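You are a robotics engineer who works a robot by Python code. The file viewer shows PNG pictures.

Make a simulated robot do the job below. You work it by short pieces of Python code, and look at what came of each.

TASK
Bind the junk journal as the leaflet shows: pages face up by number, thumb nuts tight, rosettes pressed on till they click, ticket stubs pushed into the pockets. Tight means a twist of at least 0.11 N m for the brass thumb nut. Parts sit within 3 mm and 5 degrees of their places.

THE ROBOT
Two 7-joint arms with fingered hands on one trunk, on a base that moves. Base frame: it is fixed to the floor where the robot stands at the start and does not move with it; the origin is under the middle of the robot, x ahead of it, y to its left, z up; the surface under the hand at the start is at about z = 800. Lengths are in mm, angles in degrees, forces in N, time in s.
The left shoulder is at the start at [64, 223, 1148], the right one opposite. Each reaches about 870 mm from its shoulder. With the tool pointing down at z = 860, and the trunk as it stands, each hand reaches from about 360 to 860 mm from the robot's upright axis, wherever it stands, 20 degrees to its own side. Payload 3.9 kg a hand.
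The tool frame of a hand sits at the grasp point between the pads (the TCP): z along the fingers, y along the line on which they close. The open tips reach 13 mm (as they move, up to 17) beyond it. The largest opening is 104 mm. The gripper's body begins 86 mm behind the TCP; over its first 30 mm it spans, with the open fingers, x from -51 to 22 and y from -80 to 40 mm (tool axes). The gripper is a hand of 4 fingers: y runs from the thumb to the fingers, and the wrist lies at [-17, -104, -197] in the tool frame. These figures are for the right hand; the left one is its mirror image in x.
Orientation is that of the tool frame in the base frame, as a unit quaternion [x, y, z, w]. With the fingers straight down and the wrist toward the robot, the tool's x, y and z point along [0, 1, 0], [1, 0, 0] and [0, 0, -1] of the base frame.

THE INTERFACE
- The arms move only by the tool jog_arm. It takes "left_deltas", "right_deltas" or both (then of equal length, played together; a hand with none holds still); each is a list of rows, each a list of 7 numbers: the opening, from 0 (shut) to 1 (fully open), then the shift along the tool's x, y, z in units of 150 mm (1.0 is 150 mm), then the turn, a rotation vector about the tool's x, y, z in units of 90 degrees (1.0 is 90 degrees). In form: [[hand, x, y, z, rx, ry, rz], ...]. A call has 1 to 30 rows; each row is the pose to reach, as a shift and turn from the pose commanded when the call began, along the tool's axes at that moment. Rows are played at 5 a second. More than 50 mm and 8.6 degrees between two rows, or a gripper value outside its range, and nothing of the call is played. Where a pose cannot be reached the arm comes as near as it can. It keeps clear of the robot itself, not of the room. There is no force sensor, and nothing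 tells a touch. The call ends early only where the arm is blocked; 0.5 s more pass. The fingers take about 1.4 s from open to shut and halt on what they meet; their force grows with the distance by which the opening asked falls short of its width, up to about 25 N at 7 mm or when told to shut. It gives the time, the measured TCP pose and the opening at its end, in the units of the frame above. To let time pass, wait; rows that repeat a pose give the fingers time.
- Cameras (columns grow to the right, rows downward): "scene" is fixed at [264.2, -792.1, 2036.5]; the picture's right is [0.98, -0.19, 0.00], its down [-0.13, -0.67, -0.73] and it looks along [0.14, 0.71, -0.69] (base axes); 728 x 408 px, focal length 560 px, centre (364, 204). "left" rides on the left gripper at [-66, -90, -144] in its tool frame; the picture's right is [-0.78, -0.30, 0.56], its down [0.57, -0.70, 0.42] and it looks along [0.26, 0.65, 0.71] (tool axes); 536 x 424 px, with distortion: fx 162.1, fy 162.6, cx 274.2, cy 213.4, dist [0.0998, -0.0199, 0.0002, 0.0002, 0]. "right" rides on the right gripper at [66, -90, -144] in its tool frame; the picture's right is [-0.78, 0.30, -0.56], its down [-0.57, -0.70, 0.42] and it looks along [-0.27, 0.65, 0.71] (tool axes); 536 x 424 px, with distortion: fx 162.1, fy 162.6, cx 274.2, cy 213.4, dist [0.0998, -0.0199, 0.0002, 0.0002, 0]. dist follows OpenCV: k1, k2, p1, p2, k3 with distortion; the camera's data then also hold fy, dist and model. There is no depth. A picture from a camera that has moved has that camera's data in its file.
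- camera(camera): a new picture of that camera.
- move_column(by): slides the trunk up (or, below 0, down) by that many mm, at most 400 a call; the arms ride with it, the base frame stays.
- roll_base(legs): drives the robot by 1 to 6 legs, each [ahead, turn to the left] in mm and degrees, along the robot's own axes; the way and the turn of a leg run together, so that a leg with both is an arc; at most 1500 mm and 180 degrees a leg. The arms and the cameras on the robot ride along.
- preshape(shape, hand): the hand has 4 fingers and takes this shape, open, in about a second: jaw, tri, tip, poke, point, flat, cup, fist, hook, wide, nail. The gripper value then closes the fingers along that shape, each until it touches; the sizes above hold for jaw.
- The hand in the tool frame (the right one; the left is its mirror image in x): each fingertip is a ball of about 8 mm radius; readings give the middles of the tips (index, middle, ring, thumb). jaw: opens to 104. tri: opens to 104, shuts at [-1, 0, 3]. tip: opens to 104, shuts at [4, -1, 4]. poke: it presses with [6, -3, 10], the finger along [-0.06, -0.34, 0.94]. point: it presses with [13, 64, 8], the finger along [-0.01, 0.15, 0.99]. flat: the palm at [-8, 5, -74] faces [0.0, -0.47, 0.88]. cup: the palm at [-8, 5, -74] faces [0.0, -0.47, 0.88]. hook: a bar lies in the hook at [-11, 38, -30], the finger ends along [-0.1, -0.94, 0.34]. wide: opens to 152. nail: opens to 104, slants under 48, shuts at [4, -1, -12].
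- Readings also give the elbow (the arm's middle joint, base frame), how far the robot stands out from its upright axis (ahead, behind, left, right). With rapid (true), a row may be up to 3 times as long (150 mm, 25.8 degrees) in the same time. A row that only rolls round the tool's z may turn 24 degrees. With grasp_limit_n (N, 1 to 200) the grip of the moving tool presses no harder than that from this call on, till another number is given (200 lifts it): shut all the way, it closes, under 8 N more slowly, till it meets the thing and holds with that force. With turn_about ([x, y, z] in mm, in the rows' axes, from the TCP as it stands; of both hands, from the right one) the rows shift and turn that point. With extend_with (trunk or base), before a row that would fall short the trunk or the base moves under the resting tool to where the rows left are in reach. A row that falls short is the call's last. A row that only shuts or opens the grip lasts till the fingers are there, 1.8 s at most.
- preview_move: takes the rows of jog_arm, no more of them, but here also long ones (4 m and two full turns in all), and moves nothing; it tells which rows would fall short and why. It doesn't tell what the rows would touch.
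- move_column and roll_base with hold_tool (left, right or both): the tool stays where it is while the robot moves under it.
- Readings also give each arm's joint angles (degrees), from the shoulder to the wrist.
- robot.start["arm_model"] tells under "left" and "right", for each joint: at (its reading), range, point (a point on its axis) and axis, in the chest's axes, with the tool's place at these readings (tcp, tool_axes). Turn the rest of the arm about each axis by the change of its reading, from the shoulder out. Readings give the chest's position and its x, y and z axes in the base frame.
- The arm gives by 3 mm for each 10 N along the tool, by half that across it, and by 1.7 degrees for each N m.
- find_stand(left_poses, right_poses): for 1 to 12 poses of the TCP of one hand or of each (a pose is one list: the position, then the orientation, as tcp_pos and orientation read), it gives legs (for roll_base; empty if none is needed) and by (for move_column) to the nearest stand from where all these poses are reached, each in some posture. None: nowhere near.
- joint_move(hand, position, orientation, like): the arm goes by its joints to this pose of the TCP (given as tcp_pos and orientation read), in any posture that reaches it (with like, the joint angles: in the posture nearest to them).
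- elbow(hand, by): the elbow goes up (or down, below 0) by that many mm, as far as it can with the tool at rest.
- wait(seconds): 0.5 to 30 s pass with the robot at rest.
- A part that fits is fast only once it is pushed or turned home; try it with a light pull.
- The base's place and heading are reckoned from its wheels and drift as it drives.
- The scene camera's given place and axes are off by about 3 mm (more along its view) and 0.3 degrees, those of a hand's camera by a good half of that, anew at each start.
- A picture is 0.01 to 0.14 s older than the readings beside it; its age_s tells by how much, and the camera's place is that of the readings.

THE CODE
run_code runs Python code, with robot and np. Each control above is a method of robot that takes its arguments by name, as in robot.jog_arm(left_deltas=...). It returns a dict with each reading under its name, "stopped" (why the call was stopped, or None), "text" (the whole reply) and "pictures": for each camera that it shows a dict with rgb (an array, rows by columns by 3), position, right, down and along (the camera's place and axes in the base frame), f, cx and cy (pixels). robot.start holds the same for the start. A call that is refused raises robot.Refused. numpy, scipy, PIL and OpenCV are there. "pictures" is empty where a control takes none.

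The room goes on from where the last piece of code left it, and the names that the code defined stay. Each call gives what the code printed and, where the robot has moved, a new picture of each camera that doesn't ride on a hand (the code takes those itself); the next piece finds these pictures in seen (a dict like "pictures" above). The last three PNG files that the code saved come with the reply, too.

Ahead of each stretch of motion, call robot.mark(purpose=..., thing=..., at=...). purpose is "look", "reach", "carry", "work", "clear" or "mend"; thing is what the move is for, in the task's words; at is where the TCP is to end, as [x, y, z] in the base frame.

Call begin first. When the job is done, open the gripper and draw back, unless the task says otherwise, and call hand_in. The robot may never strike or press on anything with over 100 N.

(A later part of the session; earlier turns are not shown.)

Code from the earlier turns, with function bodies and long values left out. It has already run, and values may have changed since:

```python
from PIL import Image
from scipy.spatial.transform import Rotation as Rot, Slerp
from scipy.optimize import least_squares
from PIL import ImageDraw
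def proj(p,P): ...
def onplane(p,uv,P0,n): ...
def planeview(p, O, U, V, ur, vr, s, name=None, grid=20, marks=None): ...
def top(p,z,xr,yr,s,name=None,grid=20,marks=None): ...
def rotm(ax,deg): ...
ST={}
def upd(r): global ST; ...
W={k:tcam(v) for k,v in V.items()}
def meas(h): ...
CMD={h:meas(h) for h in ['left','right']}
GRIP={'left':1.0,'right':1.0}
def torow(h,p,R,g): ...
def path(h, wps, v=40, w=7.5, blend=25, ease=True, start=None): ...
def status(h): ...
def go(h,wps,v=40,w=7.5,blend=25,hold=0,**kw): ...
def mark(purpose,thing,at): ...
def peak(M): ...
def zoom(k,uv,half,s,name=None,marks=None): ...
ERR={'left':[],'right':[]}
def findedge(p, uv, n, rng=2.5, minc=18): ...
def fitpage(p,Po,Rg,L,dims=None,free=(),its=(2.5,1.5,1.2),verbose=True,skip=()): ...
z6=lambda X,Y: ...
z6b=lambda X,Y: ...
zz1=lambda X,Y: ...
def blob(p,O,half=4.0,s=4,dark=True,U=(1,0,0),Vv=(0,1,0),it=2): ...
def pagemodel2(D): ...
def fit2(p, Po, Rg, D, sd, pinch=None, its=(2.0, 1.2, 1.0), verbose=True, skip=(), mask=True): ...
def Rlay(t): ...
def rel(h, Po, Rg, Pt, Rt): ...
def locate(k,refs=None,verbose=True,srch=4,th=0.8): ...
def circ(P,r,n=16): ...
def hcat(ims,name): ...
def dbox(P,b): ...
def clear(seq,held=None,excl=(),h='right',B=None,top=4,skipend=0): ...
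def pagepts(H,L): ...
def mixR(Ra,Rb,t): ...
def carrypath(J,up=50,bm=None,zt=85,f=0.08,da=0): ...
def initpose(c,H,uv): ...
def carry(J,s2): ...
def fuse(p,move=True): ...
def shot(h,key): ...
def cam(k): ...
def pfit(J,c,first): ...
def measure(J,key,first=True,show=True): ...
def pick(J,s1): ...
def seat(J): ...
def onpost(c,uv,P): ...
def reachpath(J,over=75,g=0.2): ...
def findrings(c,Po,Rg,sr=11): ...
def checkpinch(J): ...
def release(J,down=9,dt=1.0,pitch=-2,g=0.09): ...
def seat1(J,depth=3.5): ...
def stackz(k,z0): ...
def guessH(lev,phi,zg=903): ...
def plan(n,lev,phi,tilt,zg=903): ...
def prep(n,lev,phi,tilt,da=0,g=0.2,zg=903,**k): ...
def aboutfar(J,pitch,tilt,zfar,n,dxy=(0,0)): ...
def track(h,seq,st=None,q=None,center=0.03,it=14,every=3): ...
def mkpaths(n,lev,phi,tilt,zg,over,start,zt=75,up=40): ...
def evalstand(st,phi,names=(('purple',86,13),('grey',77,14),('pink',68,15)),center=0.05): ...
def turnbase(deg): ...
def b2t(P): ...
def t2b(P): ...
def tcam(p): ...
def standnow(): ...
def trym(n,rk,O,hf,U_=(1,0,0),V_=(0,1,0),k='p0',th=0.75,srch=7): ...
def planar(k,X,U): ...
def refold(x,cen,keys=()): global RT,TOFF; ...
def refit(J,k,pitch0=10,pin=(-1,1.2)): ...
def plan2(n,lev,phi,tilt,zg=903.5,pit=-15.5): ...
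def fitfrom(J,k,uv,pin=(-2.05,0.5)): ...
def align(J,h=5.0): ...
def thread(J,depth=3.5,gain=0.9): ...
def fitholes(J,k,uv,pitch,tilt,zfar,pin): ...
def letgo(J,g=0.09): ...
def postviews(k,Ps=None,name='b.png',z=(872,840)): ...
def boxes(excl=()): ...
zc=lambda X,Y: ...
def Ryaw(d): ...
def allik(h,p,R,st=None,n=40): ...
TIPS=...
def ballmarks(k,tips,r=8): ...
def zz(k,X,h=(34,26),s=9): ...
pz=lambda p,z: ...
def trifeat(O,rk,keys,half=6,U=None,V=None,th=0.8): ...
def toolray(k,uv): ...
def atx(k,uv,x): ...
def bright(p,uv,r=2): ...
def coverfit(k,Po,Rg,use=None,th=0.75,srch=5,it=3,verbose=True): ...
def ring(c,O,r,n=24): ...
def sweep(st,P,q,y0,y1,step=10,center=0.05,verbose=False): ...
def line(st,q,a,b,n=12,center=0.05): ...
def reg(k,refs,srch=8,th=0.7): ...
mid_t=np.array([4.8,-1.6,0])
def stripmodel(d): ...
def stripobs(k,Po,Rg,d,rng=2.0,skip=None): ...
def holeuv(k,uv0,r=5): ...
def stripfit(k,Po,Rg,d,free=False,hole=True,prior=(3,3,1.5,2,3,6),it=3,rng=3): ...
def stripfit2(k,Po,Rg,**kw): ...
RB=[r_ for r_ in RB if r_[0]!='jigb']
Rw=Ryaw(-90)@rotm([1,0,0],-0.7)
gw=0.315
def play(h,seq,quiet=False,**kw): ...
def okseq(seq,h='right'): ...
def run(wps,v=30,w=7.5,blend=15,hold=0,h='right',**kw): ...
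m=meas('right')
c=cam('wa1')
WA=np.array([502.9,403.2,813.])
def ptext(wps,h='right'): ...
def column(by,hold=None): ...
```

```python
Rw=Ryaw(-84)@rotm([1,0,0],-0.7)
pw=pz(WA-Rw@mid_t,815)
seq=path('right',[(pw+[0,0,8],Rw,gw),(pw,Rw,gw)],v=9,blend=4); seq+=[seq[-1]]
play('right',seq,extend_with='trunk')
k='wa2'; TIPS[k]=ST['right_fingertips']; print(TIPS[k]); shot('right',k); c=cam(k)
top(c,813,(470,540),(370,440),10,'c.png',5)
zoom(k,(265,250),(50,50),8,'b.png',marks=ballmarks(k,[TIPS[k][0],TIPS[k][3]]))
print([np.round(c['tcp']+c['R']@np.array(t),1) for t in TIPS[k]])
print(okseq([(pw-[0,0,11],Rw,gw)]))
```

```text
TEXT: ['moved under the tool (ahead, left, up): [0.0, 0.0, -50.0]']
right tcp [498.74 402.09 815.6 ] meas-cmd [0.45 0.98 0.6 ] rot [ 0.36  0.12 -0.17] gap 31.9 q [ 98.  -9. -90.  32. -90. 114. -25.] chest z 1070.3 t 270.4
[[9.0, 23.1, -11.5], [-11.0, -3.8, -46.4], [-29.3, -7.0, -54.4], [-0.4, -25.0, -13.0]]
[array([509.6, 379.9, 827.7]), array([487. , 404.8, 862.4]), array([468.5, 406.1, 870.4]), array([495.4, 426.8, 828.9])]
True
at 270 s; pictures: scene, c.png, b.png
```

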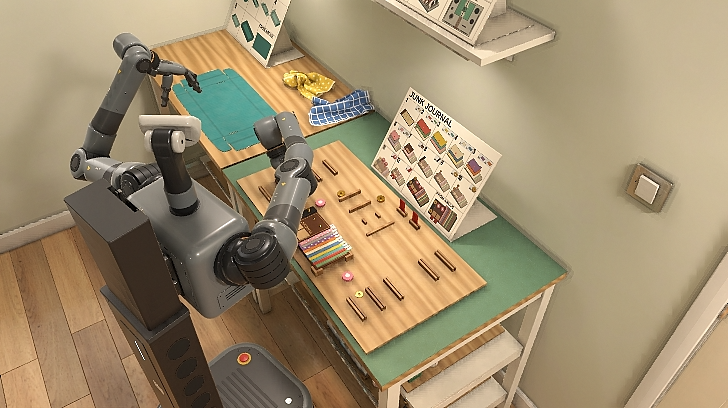

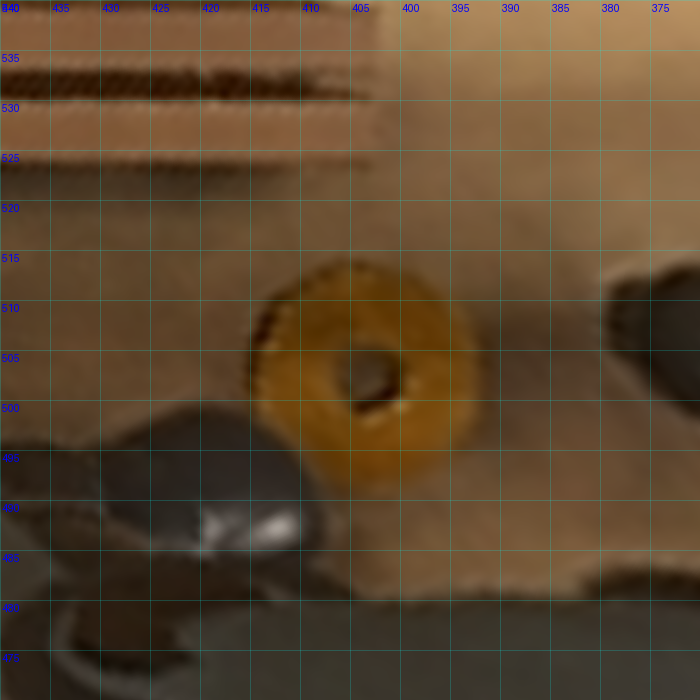

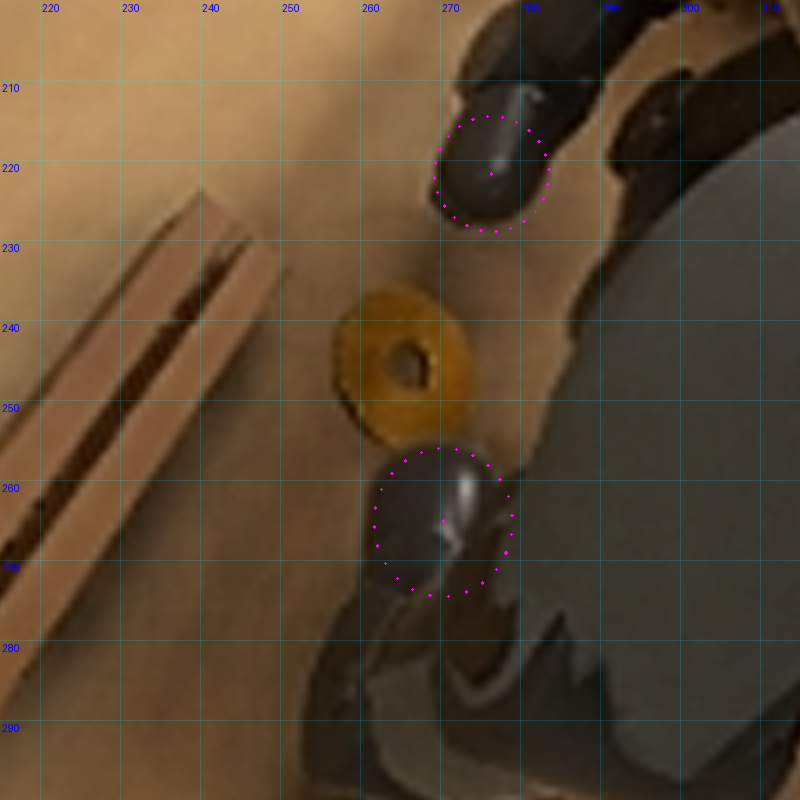

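```python
pd=pz(pw,804.8)
play('right',[(pd+[0,0,5],Rw,gw),(pd+[0,0,1],Rw,gw),(pd,Rw,gw),(pd,Rw,gw)],grasp_limit_n=5)
play('right',[(pd,Rw,0.0)]); print(ST['right_fingertips']); shot('right','wa3')
mark('carry','washer',[404,270,850])
play('right',[(pd+[0,0,dz],Rw,0.0) for dz in (5,13,21,27)])
k='wa4'; TIPS[k]=ST['right_fingertips']; print(TIPS[k]); shot('right',k)
hcat([zoom(kk,(268,245),(35,35),10,None) for kk in ('wa3','wa4')],'b.png')
```

```text
right tcp [498.98 402.42 807.2 ] meas-cmd [0.69 1.31 2.4 ] rot [ 0.34  0.01 -0.06] gap 32.1 q [ 97. -10. -90.  31. -90. 113. -26.] chest z 1070.1 t 271.3
right tcp [498.26 401.96 807.3 ] meas-cmd [-0.04  0.85  2.5 ] rot [ 0.34  0.01 -0.06] gap 12.7 q [ 98. -10. -90.  32. -90. 113. -25.] chest z 1070.2 t 272.4
[[7.7, 11.7, -11.0], [-11.0, -3.8, -46.4], [-29.3, -7.0, -54.4], [0.9, -17.5, -12.2]]
right tcp [498.8  403.03 832.8 ] meas-cmd [0.51 1.93 1.  ] rot [ 0.36  0.12 -0.06] gap 10.4 q [100.  -8. -89.  33. -89. 115. -25.] chest z 1070.1 t 273.9
[[8.4, 10.6, -11.4], [-10.9, -3.1, -56.4], [-30.1, -5.8, -61.9], [-0.3, -19.1, -12.0]]
at 274 s; pictures: scene, b.png
```

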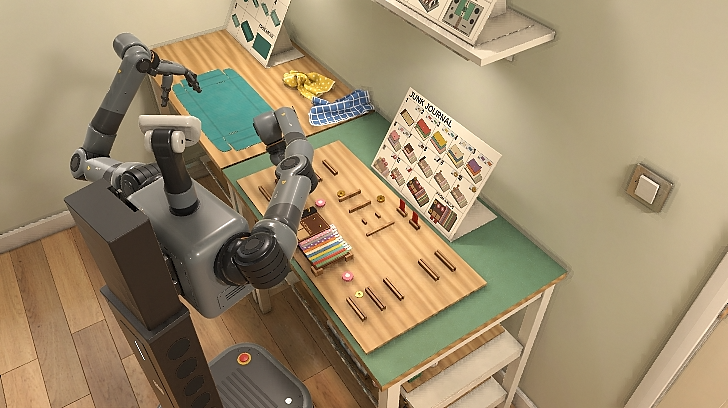

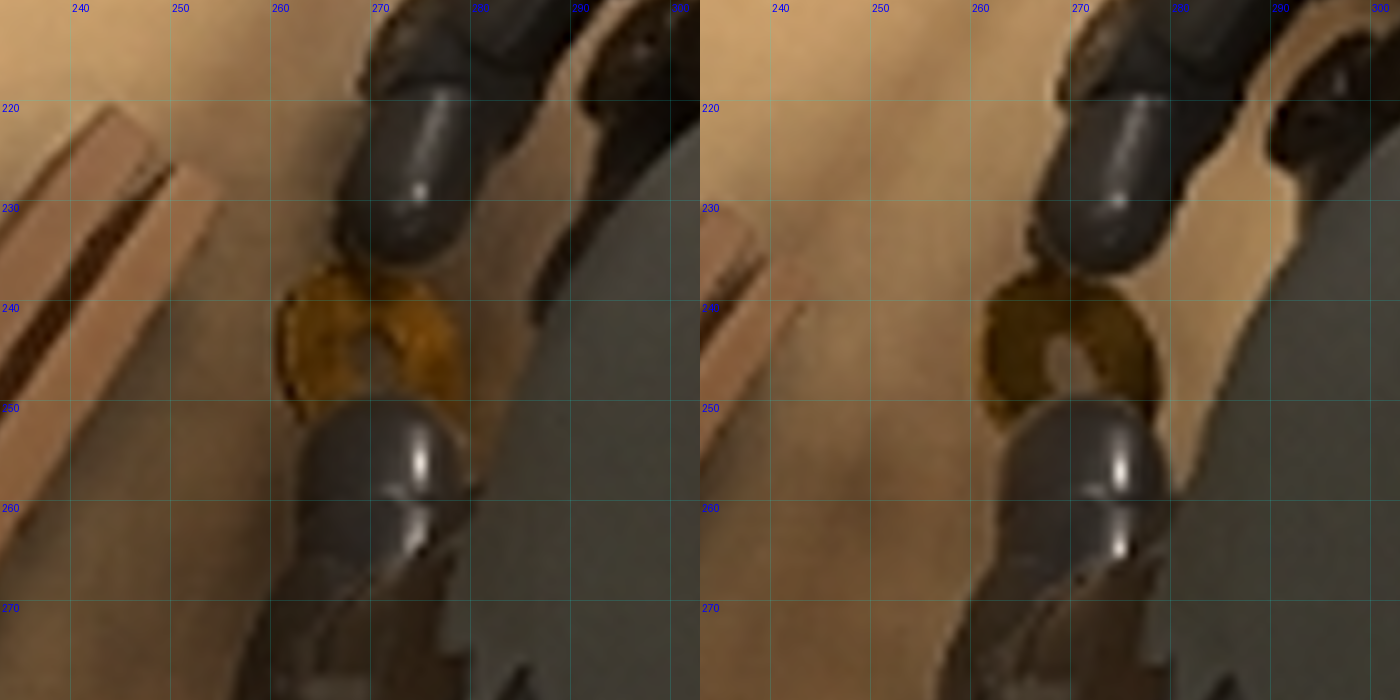

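```python
def toolview(k,z,half=16,s=16,cen=(4,-3),gam=0.6,name=None,circles=()):
    c=dict(cam(k)); c['rgb']=np.clip(255*(c['rgb']/255.)**gam,0,255)
    O=c['tcp']+c['R']@np.array([0,0,z]); 
    I=planeview(c,O,c['R'][:,0],c['R'][:,1],(cen[0]+half,cen[0]-half),(cen[1]+half,cen[1]-half),s,None,4)
    d=ImageDraw.Draw(I,'RGBA')
    for (x,y,r) in circles:
        X,Y=(cen[0]+half-x)*s,(cen[1]+half-y)*s; d.ellipse([X-r*s,Y-r*s,X+r*s,Y+r*s],outline=(255,0,255,160))
    if name: I.save(name)
    return I
def circfit(k,x,y,z,r,angs,fixr=False,rng=2.0):
    c=cam(k)
    for it in range(3):
        th=np.radians(angs); P=np.c_[x+r*np.cos(th),y+r*np.sin(th),np.full(len(th),z)]; T=np.c_[-np.sin(th),np.cos(th),0*th]
        X=P@c['R'].T+c['tcp']; uv=proj(c,X); d=proj(c,X+0.1*T@c['R'].T)-uv; d/=np.linalg.norm(d,axis=1)[:,None]; Q=[]
        for i in range(len(th)):
            f=findedge(c,uv[i],np.array([-d[i,1],d[i,0]]),rng,minc=15)
            if f: Q.append((c['R'].T@(onplane(c,f[0],c['tcp']+c['R'][:,2]*z,c['R'][:,2])-c['tcp']))[:2])
        Q=np.array(Q); s=least_squares(lambda v:np.r_[np.linalg.norm(Q-v[:2],axis=1)-v[2],(v[2]-r)*(100 if fixr else 0)],[x,y,r],loss='soft_l1',f_scale=0.2); x,y,r=s.x; rng=1.2
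    print(k,'circle',np.round([x,y,r],2),len(Q),'rms',np.sqrt(np.mean(s.fun**2)).round(2)); return np.array([x,y,z]),r
angs=np.r_[-40:60:6,120:190:6]
h3,r3=circfit('wa3',4,-3,-5.2,11.3,angs); h4,r4=circfit('wa4',4,-3,-5.2,11.3,angs)
hcat([toolview('wa3',-5.2,circles=[(*h3[:2],r3),(*h3[:2],3.5)]),toolview('wa4',-5.2,circles=[(*h4[:2],r4),(*h4[:2],3.5)])],'a.png')
PA=np.array([473.9,272.1,863.3]); PB=np.array([407.9,272.05,863.3])
Rw2=Ryaw(-80)@rotm([1,0,0],-0.7); pt=PB+[0,0,8]-Rw2@h4
p0=CMD['right'][0]
run([(p0+[-5,-10,32],Rw,0),(pt+[10,14,14],Rw2,0),(pt,Rw2,0)],v=24,blend=12)
k='wa5'; TIPS[k]=ST['right_fingertips']; print(TIPS[k]); shot('right',k)
Image.fromarray(W[k]['rgb'].astype(np.uint8)).resize((1072,848),Image.LANCZOS).save('b.png')
zoom(k,(255,240),(50,45),9,'c.png')
```

```text
wa3 circle [ 2.4  -4.54 12.03] 21 rms 0.45
wa4 circle [ 2.57 -3.78 11.07] 28 rms 0.18
right tcp [405.96 268.61 867.5 ] meas-cmd [-0.08  0.8   1.35] rot [ 0.21 -0.06 -0.14] gap 10.4 q [ 118.   21. -104.   94.  -62.   98.   -3.] chest z 1070.1 t 276.1
[[8.4, 10.6, -11.4], [-10.9, -3.1, -56.4], [-30.1, -5.8, -61.9], [-0.3, -19.1, -12.0]]
at 276 s; pictures: scene, a.png, b.png, c.png
```

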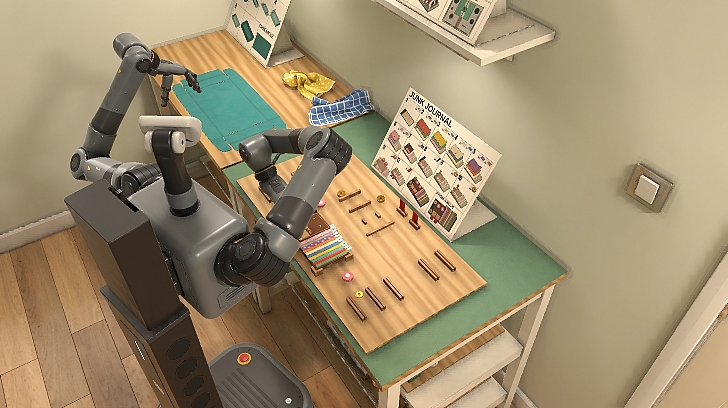

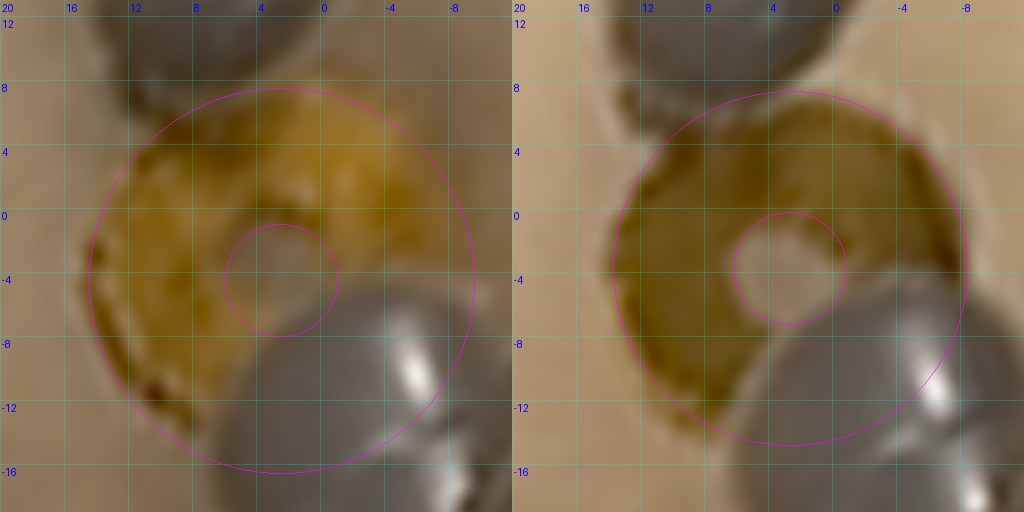

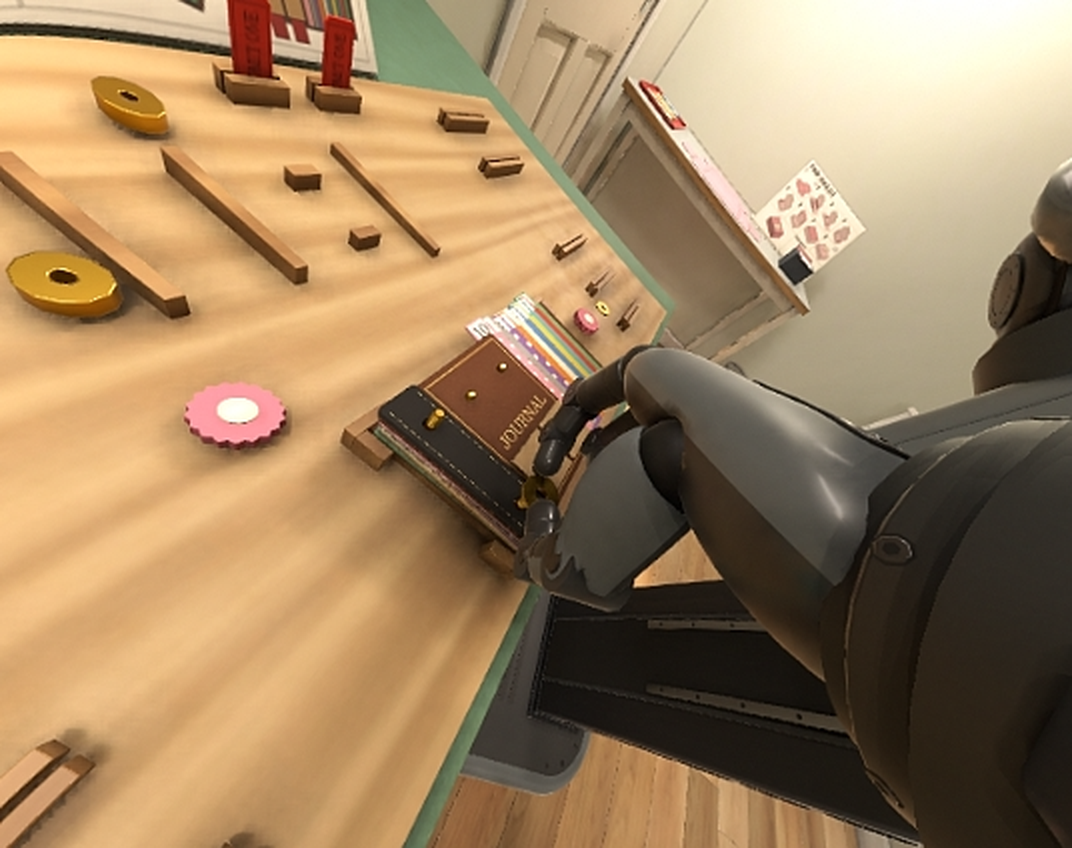

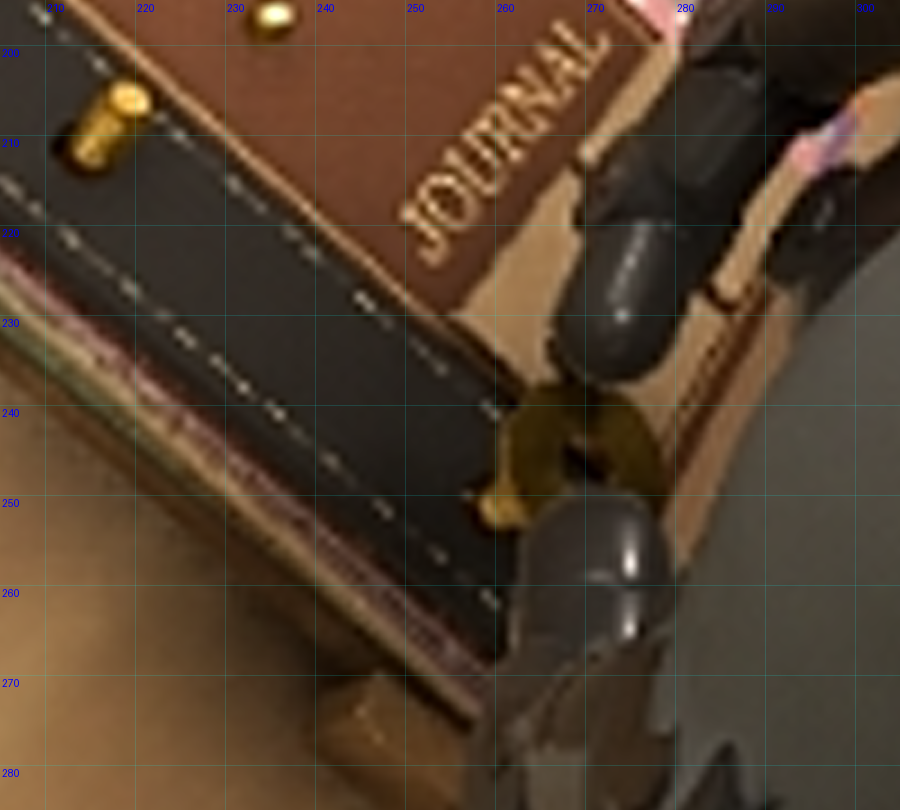

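```python
c=locate('wa5',RB,th=0.7); print(c['tcp']-CMD['right'][0], c['tcp']+c['R']@h4)
p=dict(c); p['rgb']=np.clip(255*(c['rgb']/255.)**0.6,0,255)
hcat([top(p,850.3,(395,420),(260,285),16,None,2,marks=[PB]),top(p,850.3,(461,486),(260,285),16,None,2,marks=[PA]),top(p,863.3,(461,486),(260,285),16,None,2,marks=[PA]),toolview('wa5',-5.2,half=12.5,cen=(2.6,-3.8),circles=[(*h4[:2],r4),(*h4[:2],3.5)])],'a.png')
```

```text
locate [ 0.23 -0.59 -1.08 -0.06 -0.   -0.05] {'ros': (-0.04, -0.22), 'jig': (-0.25, 0.06), 'rail': (0.13, 0.6), 'railb': (0.24, 0.03), 'rail2': (0.91, 0.2), 'tab': (0.13, 0.09), 'rail0': (-0.19, -0.32), 'blk': (-0.3, -0.55), 'blk2': (-0.04, -0.29)}
[-0.2   0.38  1.39] [407.7  272.41 872.71]
at 276 s; pictures: a.png
```

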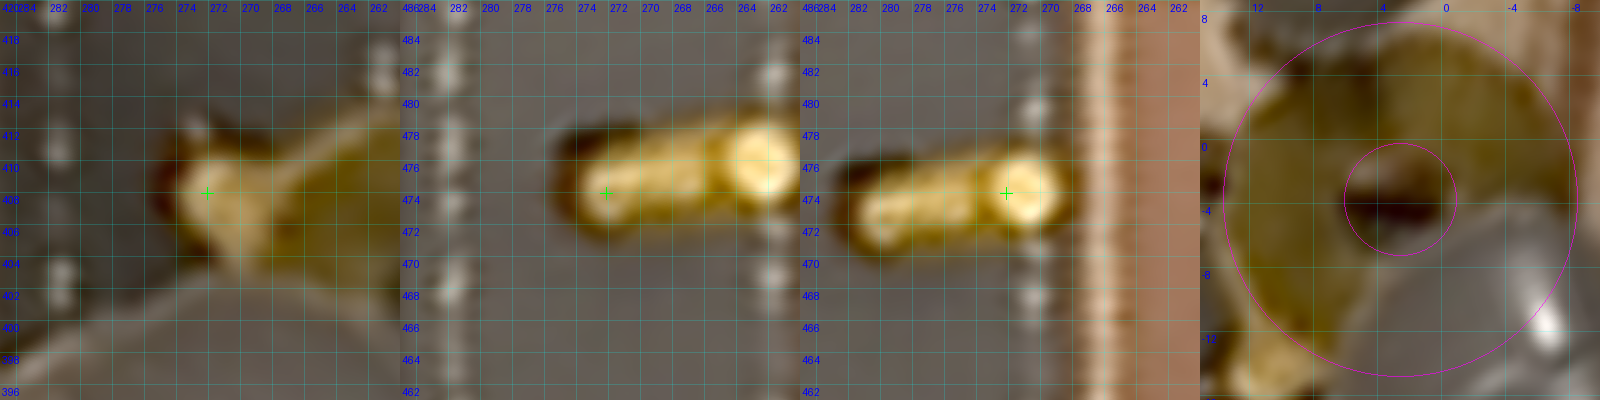

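```python
pn=CMD['right'][0]+np.array([408.1,271.9,866.8])-(c['tcp']+c['R']@h4)
go('right',[(pn,Rw2,0)],v=3,hold=1)
k='wa6'; shot('right',k); c=locate(k,RB,th=0.7); print(c['tcp']+c['R']@h4)
h6,r6=circfit(k,*h4,r4,np.r_[120:190:6,-20:30:6],fixr=True)
hcat([toolview(k,-5.2,half=14,s=20,cen=(2.6,-3.8),circles=[(*h4[:2],r4),(*h4[:2],3.5)]),zoom(k,(268,246),(18,18),15)],'a.png')
```

```text
right tcp [406.69 269.07 861.8 ] meas-cmd [0.26 1.76 1.56] rot [ 0.21 -0.06 -0.14] gap 10.4 q [ 118.   21. -104.   94.  -62.   97.   -2.] chest z 1070.1 t 277.0
locate [ 0.58 -0.95 -1.15 -0.06  0.03 -0.05] {'ros': (-0.06, -0.29), 'jig': (-0.21, 0.07), 'rail': (0.25, 0.5), 'railb': (0.18, 0.03), 'rail2': (0.97, 0.14), 'tab': (0.23, -0.03), 'rail0': (-0.33, -0.59), 'blk': (-0.24, -0.77), 'blk2': (-0.05, -0.57)}
[408.13 271.73 865.77]
wa6 circle [ 2.83 -3.96 11.07] 20 rms 0.47
at 277 s; pictures: scene, a.png
```

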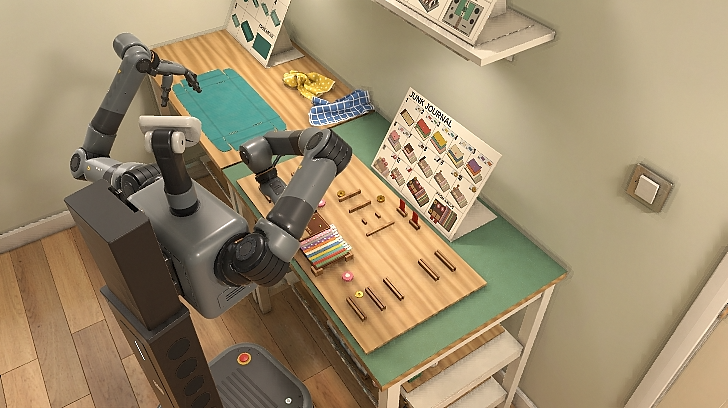

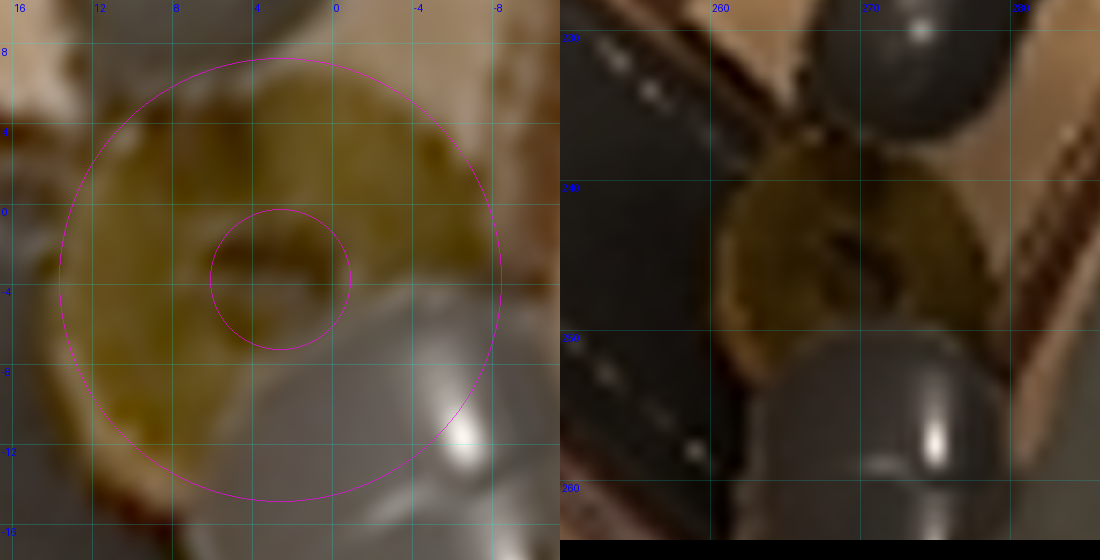

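```python
ims=[]
for k in ('wa5','wa6'):
    c=cam(k); p=dict(c); p['rgb']=np.clip(255*(c['rgb']/255.)**0.6,0,255)
    M=ring(c,[408.1,271.9,850.3],3)+ring(c,[408.1,271.9,863.3],2.5)
    ims.append(zoom(p,(266,247),(14,14),24,None,marks=M)); print(c['position'],c['tcp'],c['R'].T@(np.array([408.1,271.9,863.3])-c['tcp']))
hcat(ims,'a.png')
```

```text
[ 454.3   368.11 1010.1 ] [405.83 268.2  867.54] [ 2.86 -3.3   4.22]
[ 455.05  367.53 1002.98] [406.24 267.51 860.61] [ 2.58 -3.98 -2.73]
at 277 s; pictures: a.png
```

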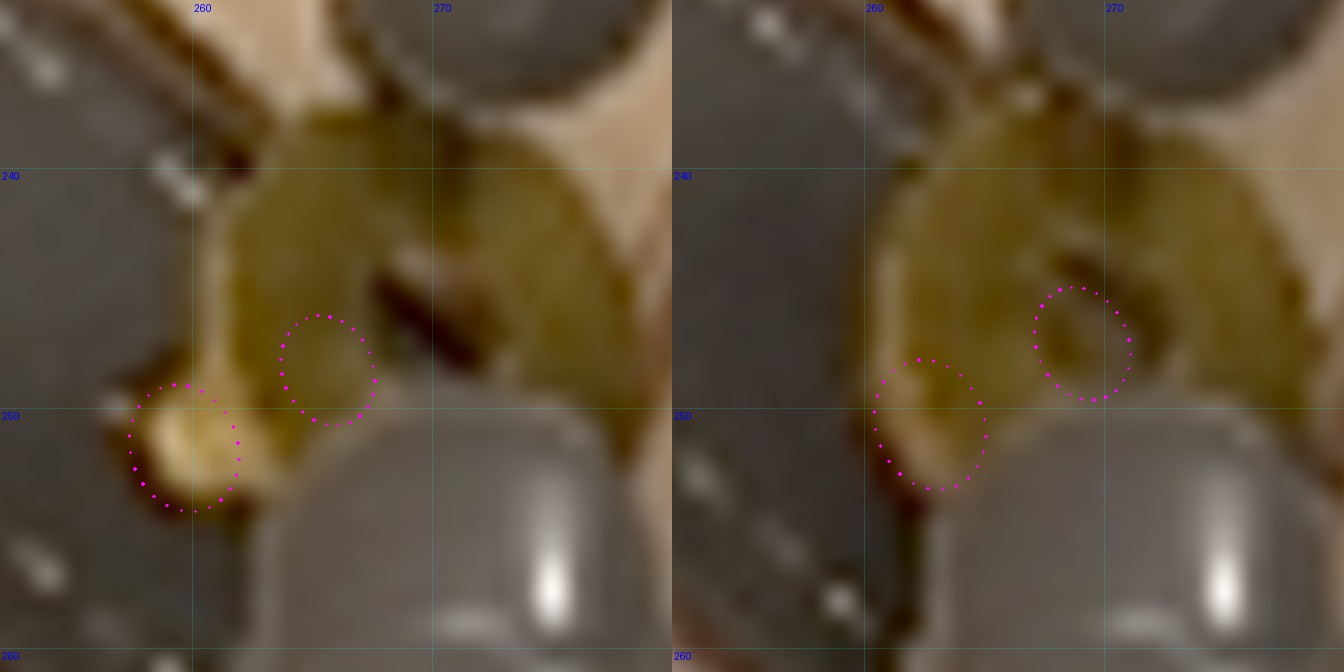

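```python
pn=CMD['right'][0]+Rw2@np.array([0.2,-0.3,0])
go('right',[(pn+[0,0,-10.5],Rw2,0)],v=2)
k='wa7'; shot('right',k); print(ST['right_fingertips'])
zoom(k,(266,246),(30,30),13,'a.png')
```

```text
right tcp [407.3  271.09 852.6 ] meas-cmd [0.72 3.45 2.87] rot [ 0.21 -0.06 -0.14] gap 0.0 q [ 117.   20. -105.   93.  -63.   97.   -2.] chest z 1070.2 t 279.0
[[8.6, 5.3, -11.8], [-11.1, -3.4, -46.6], [-29.7, -6.6, -54.9], [0.2, -10.2, -13.4]]
at 279 s; pictures: scene, a.png
```

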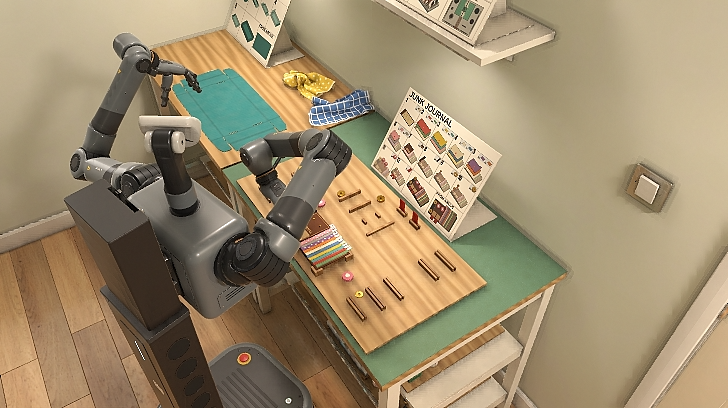

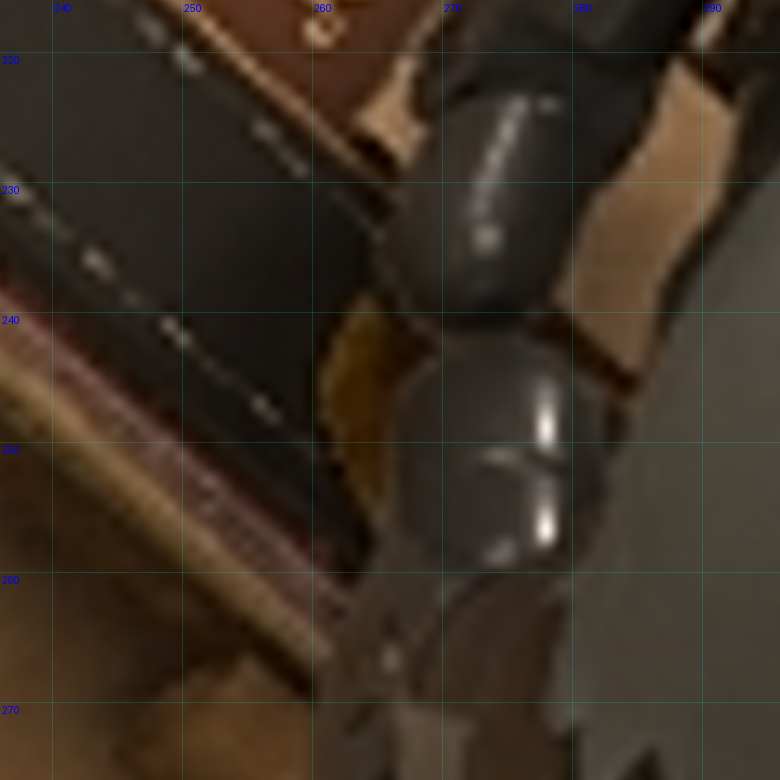

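```python
p0=CMD['right'][0]
mark('clear','washer',p0+[0,0,35])
play('right',[(p0+[0,0,2],Rw2,0.12),(p0+[0,0,8],Rw2,0.25),(p0+[0,0,22],Rw2,0.315),(p0+[0,0,35],Rw2,0.315)])
k='wa8'; shot('right',k); c=locate(k,RB,th=0.7)
p=dict(c); p['rgb']=np.clip(255*(c['rgb']/255.)**0.7,0,255)
hcat([zoom(p,(245,250),(35,35),9),top(p,852,(385,430),(250,295),14,None,5,marks=[PB])],'a.png')
for y in (-150,-120,-100,-80,-60):
    R=Ryaw(y); q=pz(np.array([444.5,-47.5,0])-R@mid_t,804); print(y,okseq(path('right',[(pz(q,880),R,gw),(q,R,gw)])))
hcat([top(cam(kk),813,(410,480),(-80,10),6,None,10) for kk in ('p0','pink0','purple1')],'b.png')
```

```text
right tcp [406.42 268.42 885.6 ] meas-cmd [-0.15  0.79  0.87] rot [ 0.21 -0.06 -0.14] gap 32.2 q [ 120.   22. -103.   94.  -61.   99.   -4.] chest z 1070.1 t 280.3
locate [ 0.22 -0.47 -0.79 -0.06  0.04 -0.06] {'ros': (-0.12, -0.01), 'jig': (-0.13, 0.18), 'rail': (0.17, 0.09), 'railb': (0.22, 0.22), 'rail2': (0.42, -0.04), 'tab': (0.15, -0.4), 'rail0': (-0.13, -0.42), 'blk': (-0.19, -0.61), 'blk2': (-0.06, -0.43)}
-150 True
-120 True
-100 True
-80 True
right hand would fall short: row 9 (row 9: joint 3, 4 at its end (1 is at the shoulder); short by 29.0 mm and 1.0 degrees; another posture of the arm reaches the last pose; with extend_with the robot looks for a place from which the rows are in reach)
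right fingertips at the last pose, as now bent (base frame): [[452.0, 113.0, 816.0], [419.0, 113.0, 850.0], [404.0, 100.0, 858.0], [409.0, 136.0, 817.0]]
-60 False
at 280 s; pictures: scene, a.png, b.png
```

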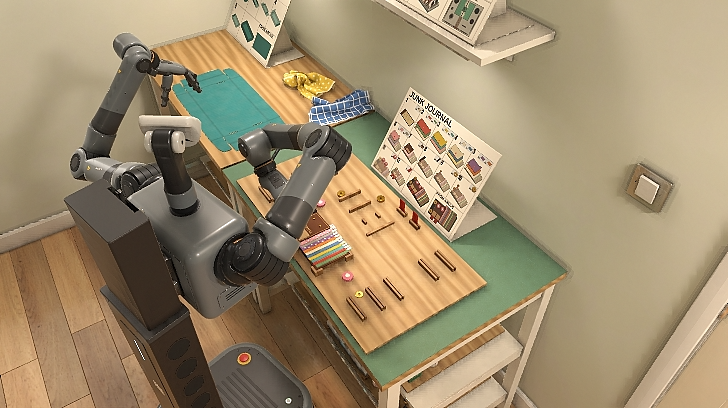

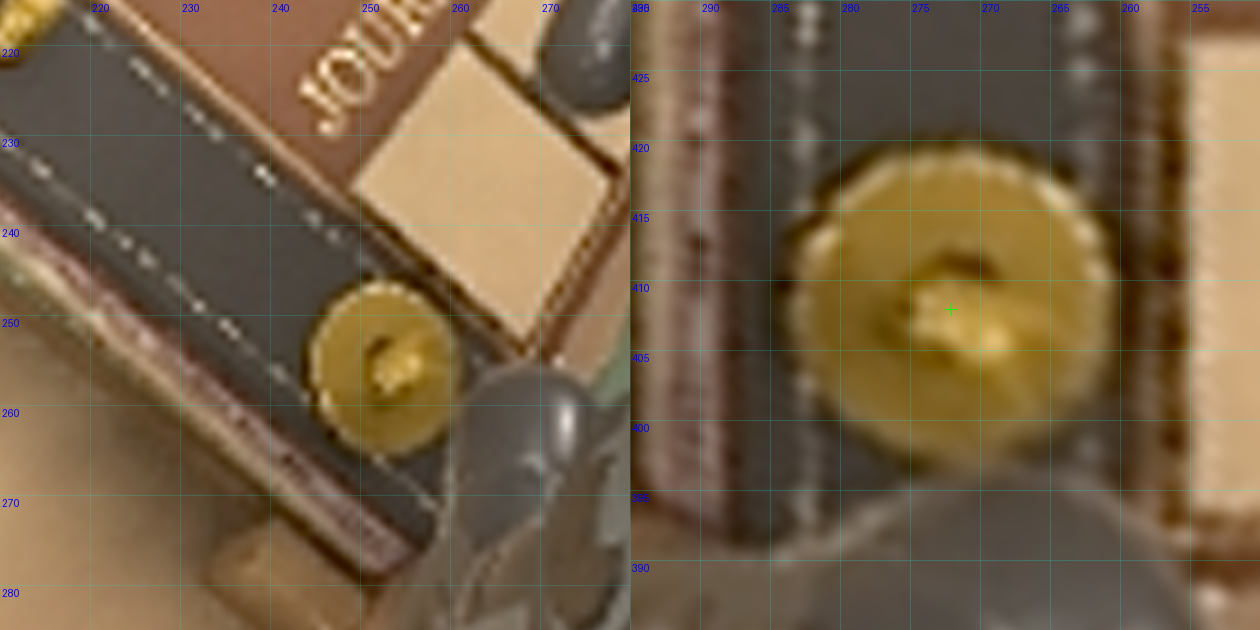

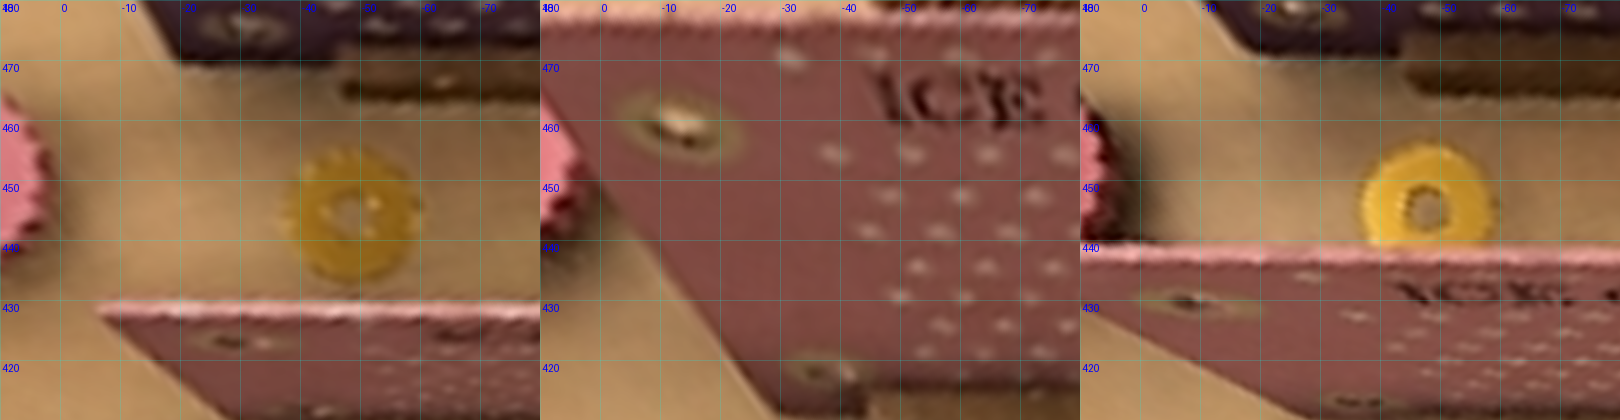

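```python
import inspect
status()
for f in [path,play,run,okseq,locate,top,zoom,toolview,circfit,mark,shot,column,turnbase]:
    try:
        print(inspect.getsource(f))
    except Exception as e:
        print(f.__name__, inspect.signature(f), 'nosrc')
print(CMD['right'],GRIP)
print(list(W.keys())[-20:])
```

```text
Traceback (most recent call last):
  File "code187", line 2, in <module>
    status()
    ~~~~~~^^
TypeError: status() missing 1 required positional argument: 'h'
at 280 s; pictures: none, as the robot has not moved
```

```python
import inspect
status('right')
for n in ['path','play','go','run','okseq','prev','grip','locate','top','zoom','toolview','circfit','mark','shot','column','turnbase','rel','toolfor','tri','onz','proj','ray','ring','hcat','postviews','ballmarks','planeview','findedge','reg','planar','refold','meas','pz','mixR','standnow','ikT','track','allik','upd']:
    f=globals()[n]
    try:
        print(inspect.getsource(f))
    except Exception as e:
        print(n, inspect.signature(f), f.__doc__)
print(CMD['right'],GRIP)
print(list(W.keys())[-20:])
```

```text
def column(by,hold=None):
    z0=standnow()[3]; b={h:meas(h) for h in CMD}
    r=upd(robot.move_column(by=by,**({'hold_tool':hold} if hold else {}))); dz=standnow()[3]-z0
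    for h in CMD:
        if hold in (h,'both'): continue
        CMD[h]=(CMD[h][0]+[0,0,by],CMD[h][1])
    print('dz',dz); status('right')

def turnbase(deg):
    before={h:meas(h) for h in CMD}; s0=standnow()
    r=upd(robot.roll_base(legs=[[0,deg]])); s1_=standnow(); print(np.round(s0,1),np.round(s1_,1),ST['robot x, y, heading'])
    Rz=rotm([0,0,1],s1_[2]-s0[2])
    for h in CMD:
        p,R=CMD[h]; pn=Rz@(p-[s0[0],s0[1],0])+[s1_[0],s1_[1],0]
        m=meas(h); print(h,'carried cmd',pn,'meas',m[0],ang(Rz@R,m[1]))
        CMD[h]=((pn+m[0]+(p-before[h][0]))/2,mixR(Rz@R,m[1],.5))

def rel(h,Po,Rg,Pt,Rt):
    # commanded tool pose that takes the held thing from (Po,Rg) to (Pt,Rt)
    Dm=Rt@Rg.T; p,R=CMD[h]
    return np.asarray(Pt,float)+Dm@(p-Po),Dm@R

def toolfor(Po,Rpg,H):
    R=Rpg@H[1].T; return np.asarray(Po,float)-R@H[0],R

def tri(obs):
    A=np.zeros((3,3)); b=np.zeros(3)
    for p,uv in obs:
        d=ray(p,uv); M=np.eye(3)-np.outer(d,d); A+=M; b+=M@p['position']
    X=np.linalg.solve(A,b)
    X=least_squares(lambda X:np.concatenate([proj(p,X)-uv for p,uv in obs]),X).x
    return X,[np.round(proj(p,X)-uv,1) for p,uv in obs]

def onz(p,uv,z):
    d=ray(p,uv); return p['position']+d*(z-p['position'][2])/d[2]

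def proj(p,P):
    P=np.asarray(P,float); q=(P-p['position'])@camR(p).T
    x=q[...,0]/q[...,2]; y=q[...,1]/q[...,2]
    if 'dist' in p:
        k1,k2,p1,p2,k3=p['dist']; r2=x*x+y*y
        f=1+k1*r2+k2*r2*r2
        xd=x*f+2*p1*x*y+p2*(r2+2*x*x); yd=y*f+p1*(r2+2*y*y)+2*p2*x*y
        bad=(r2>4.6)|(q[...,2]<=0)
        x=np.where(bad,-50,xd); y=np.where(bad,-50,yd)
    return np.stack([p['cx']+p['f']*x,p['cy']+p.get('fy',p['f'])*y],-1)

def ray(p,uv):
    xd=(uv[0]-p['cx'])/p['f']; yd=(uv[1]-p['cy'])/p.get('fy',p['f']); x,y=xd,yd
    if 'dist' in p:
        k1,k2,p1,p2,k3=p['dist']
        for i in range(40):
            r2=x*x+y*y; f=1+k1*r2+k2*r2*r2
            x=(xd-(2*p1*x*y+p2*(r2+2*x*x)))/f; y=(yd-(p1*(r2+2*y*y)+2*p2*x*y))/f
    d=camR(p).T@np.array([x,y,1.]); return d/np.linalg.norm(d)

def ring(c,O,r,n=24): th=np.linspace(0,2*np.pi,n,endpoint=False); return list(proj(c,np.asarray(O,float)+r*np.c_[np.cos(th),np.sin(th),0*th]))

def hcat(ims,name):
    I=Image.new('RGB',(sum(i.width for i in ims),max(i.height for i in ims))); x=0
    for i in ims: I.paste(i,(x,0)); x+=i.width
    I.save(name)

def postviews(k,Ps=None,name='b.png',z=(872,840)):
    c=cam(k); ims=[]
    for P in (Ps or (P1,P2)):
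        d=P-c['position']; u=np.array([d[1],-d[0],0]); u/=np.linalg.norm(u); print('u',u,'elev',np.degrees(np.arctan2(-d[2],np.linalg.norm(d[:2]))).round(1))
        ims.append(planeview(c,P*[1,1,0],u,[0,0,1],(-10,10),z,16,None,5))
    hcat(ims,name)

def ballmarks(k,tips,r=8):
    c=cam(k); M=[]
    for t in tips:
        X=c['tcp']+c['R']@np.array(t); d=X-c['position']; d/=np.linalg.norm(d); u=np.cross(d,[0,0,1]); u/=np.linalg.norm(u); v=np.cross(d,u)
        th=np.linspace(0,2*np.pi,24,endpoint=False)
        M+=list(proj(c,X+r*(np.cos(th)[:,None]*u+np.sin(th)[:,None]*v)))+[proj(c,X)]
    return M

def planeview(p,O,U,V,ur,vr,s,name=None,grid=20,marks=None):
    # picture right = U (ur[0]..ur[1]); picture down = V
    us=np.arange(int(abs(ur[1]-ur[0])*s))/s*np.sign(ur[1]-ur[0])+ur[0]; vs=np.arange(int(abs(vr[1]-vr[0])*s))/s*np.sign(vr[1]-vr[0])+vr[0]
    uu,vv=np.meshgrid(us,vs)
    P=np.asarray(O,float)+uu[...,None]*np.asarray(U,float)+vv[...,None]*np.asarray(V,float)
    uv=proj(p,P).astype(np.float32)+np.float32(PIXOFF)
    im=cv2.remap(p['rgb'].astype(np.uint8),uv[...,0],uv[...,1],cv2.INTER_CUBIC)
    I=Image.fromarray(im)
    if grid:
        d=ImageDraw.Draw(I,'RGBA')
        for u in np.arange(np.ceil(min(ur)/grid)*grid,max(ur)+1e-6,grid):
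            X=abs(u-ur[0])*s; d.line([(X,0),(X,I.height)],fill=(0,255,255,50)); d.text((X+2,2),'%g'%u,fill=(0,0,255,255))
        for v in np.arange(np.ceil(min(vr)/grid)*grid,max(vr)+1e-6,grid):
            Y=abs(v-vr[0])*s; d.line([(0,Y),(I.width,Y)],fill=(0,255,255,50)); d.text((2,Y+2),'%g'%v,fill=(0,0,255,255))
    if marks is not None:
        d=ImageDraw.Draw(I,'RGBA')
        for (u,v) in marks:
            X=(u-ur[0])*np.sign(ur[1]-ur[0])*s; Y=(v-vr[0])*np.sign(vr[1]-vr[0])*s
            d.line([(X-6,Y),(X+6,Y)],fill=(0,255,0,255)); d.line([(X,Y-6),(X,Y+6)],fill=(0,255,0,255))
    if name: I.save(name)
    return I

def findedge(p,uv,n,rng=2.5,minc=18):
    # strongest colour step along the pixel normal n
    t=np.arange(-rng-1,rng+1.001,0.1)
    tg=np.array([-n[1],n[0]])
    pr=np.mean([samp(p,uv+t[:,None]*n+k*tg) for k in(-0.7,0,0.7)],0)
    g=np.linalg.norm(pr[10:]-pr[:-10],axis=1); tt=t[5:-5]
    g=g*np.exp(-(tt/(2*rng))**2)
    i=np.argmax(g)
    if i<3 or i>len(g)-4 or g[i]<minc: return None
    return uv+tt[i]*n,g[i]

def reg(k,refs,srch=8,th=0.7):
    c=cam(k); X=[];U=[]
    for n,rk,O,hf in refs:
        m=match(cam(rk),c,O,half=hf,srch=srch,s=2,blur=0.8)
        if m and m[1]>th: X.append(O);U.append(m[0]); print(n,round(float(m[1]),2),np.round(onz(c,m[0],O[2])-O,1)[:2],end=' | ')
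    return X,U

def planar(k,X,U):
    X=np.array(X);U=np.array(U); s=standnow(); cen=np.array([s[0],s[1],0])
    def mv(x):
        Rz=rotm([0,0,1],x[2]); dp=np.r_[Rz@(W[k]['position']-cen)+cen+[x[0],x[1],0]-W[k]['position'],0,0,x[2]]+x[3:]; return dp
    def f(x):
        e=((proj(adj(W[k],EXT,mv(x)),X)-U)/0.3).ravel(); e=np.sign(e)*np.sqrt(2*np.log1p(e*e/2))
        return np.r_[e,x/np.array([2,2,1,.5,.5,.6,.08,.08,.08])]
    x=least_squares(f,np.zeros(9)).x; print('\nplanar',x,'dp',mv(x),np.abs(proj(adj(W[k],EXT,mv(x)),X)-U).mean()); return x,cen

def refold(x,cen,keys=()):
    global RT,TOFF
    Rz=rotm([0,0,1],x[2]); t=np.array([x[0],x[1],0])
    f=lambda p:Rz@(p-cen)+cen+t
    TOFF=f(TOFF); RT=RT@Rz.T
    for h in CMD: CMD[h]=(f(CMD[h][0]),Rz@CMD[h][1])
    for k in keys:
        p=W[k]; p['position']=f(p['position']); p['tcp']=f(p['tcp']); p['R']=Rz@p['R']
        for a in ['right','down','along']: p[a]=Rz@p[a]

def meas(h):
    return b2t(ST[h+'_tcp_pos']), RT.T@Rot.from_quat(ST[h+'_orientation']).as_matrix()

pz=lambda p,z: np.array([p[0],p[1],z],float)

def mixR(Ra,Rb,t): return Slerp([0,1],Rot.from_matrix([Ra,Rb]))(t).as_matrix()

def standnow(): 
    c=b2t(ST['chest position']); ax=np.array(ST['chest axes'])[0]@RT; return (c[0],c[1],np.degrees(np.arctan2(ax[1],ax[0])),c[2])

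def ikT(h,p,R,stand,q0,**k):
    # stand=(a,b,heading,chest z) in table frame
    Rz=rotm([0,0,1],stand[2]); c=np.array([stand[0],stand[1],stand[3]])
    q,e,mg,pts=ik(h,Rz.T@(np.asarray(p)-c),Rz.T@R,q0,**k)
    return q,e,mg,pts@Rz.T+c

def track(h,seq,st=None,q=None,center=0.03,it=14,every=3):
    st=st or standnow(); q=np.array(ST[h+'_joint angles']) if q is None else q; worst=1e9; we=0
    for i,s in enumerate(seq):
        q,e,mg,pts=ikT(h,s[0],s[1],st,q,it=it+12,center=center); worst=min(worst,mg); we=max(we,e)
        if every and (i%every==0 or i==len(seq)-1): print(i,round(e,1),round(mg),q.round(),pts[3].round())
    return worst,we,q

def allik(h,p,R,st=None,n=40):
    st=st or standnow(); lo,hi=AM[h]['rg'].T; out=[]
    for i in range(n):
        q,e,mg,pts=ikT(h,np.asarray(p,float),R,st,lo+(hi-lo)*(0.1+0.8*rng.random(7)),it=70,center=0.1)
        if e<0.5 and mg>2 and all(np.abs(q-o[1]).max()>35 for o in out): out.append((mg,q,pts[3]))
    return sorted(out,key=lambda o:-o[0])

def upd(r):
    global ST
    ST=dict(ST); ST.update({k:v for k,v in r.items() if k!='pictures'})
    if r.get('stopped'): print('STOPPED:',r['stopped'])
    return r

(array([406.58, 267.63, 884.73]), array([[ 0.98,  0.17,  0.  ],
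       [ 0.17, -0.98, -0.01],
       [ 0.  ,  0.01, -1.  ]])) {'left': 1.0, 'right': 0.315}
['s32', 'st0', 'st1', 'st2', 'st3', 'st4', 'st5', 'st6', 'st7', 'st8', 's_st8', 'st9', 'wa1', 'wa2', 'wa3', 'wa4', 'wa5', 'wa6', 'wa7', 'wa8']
at 280 s; pictures: none, as the robot has not moved
```

```python
status('right')
```

```text
right tcp [406.42 268.42 885.6 ] meas-cmd [-0.15  0.79  0.87] rot [ 0.21 -0.06 -0.14] gap 32.2 q [ 120.   22. -103.   94.  -61.   99.   -4.] chest z 1070.1 t 280.3
at 280 s; pictures: none, as the robot has not moved
```

```python
print([(r[0],r[1],np.round(r[2],1),r[3]) for r in RB])
Image.fromarray(W['wa8']['rgb'].astype(np.uint8)).resize((1072,848),Image.BICUBIC).save('a.png')
r=robot.camera(camera='scene'); p=r['pictures']['scene']
Image.fromarray(p['rgb'].astype(np.uint8)).resize((1456,816),Image.BICUBIC).save('b.png')
```

```text
[('ros', 'cv30', array([537.3, 313. , 823.6]), 10), ('jig', 'cv30', array([500, 291, 828]), 7), ('rail', 'cv30', array([594. , 233. , 821.5]), 7), ('railb', 'cv30', array([670. , 233. , 821.5]), 7), ('rail2', 'cv30', array([594. , 294. , 821.5]), 7), ('tab', 'cv30', array([502. , 184. , 844.5]), 7), ('rail0', 'cv30', array([583. , 121. , 821.5]), 8), ('blk', 'cv30', array([607, 170, 824]), 12), ('blk2', 'cv30', array([657, 170, 824]), 12)]
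at 280 s; pictures: a.png, b.png
```

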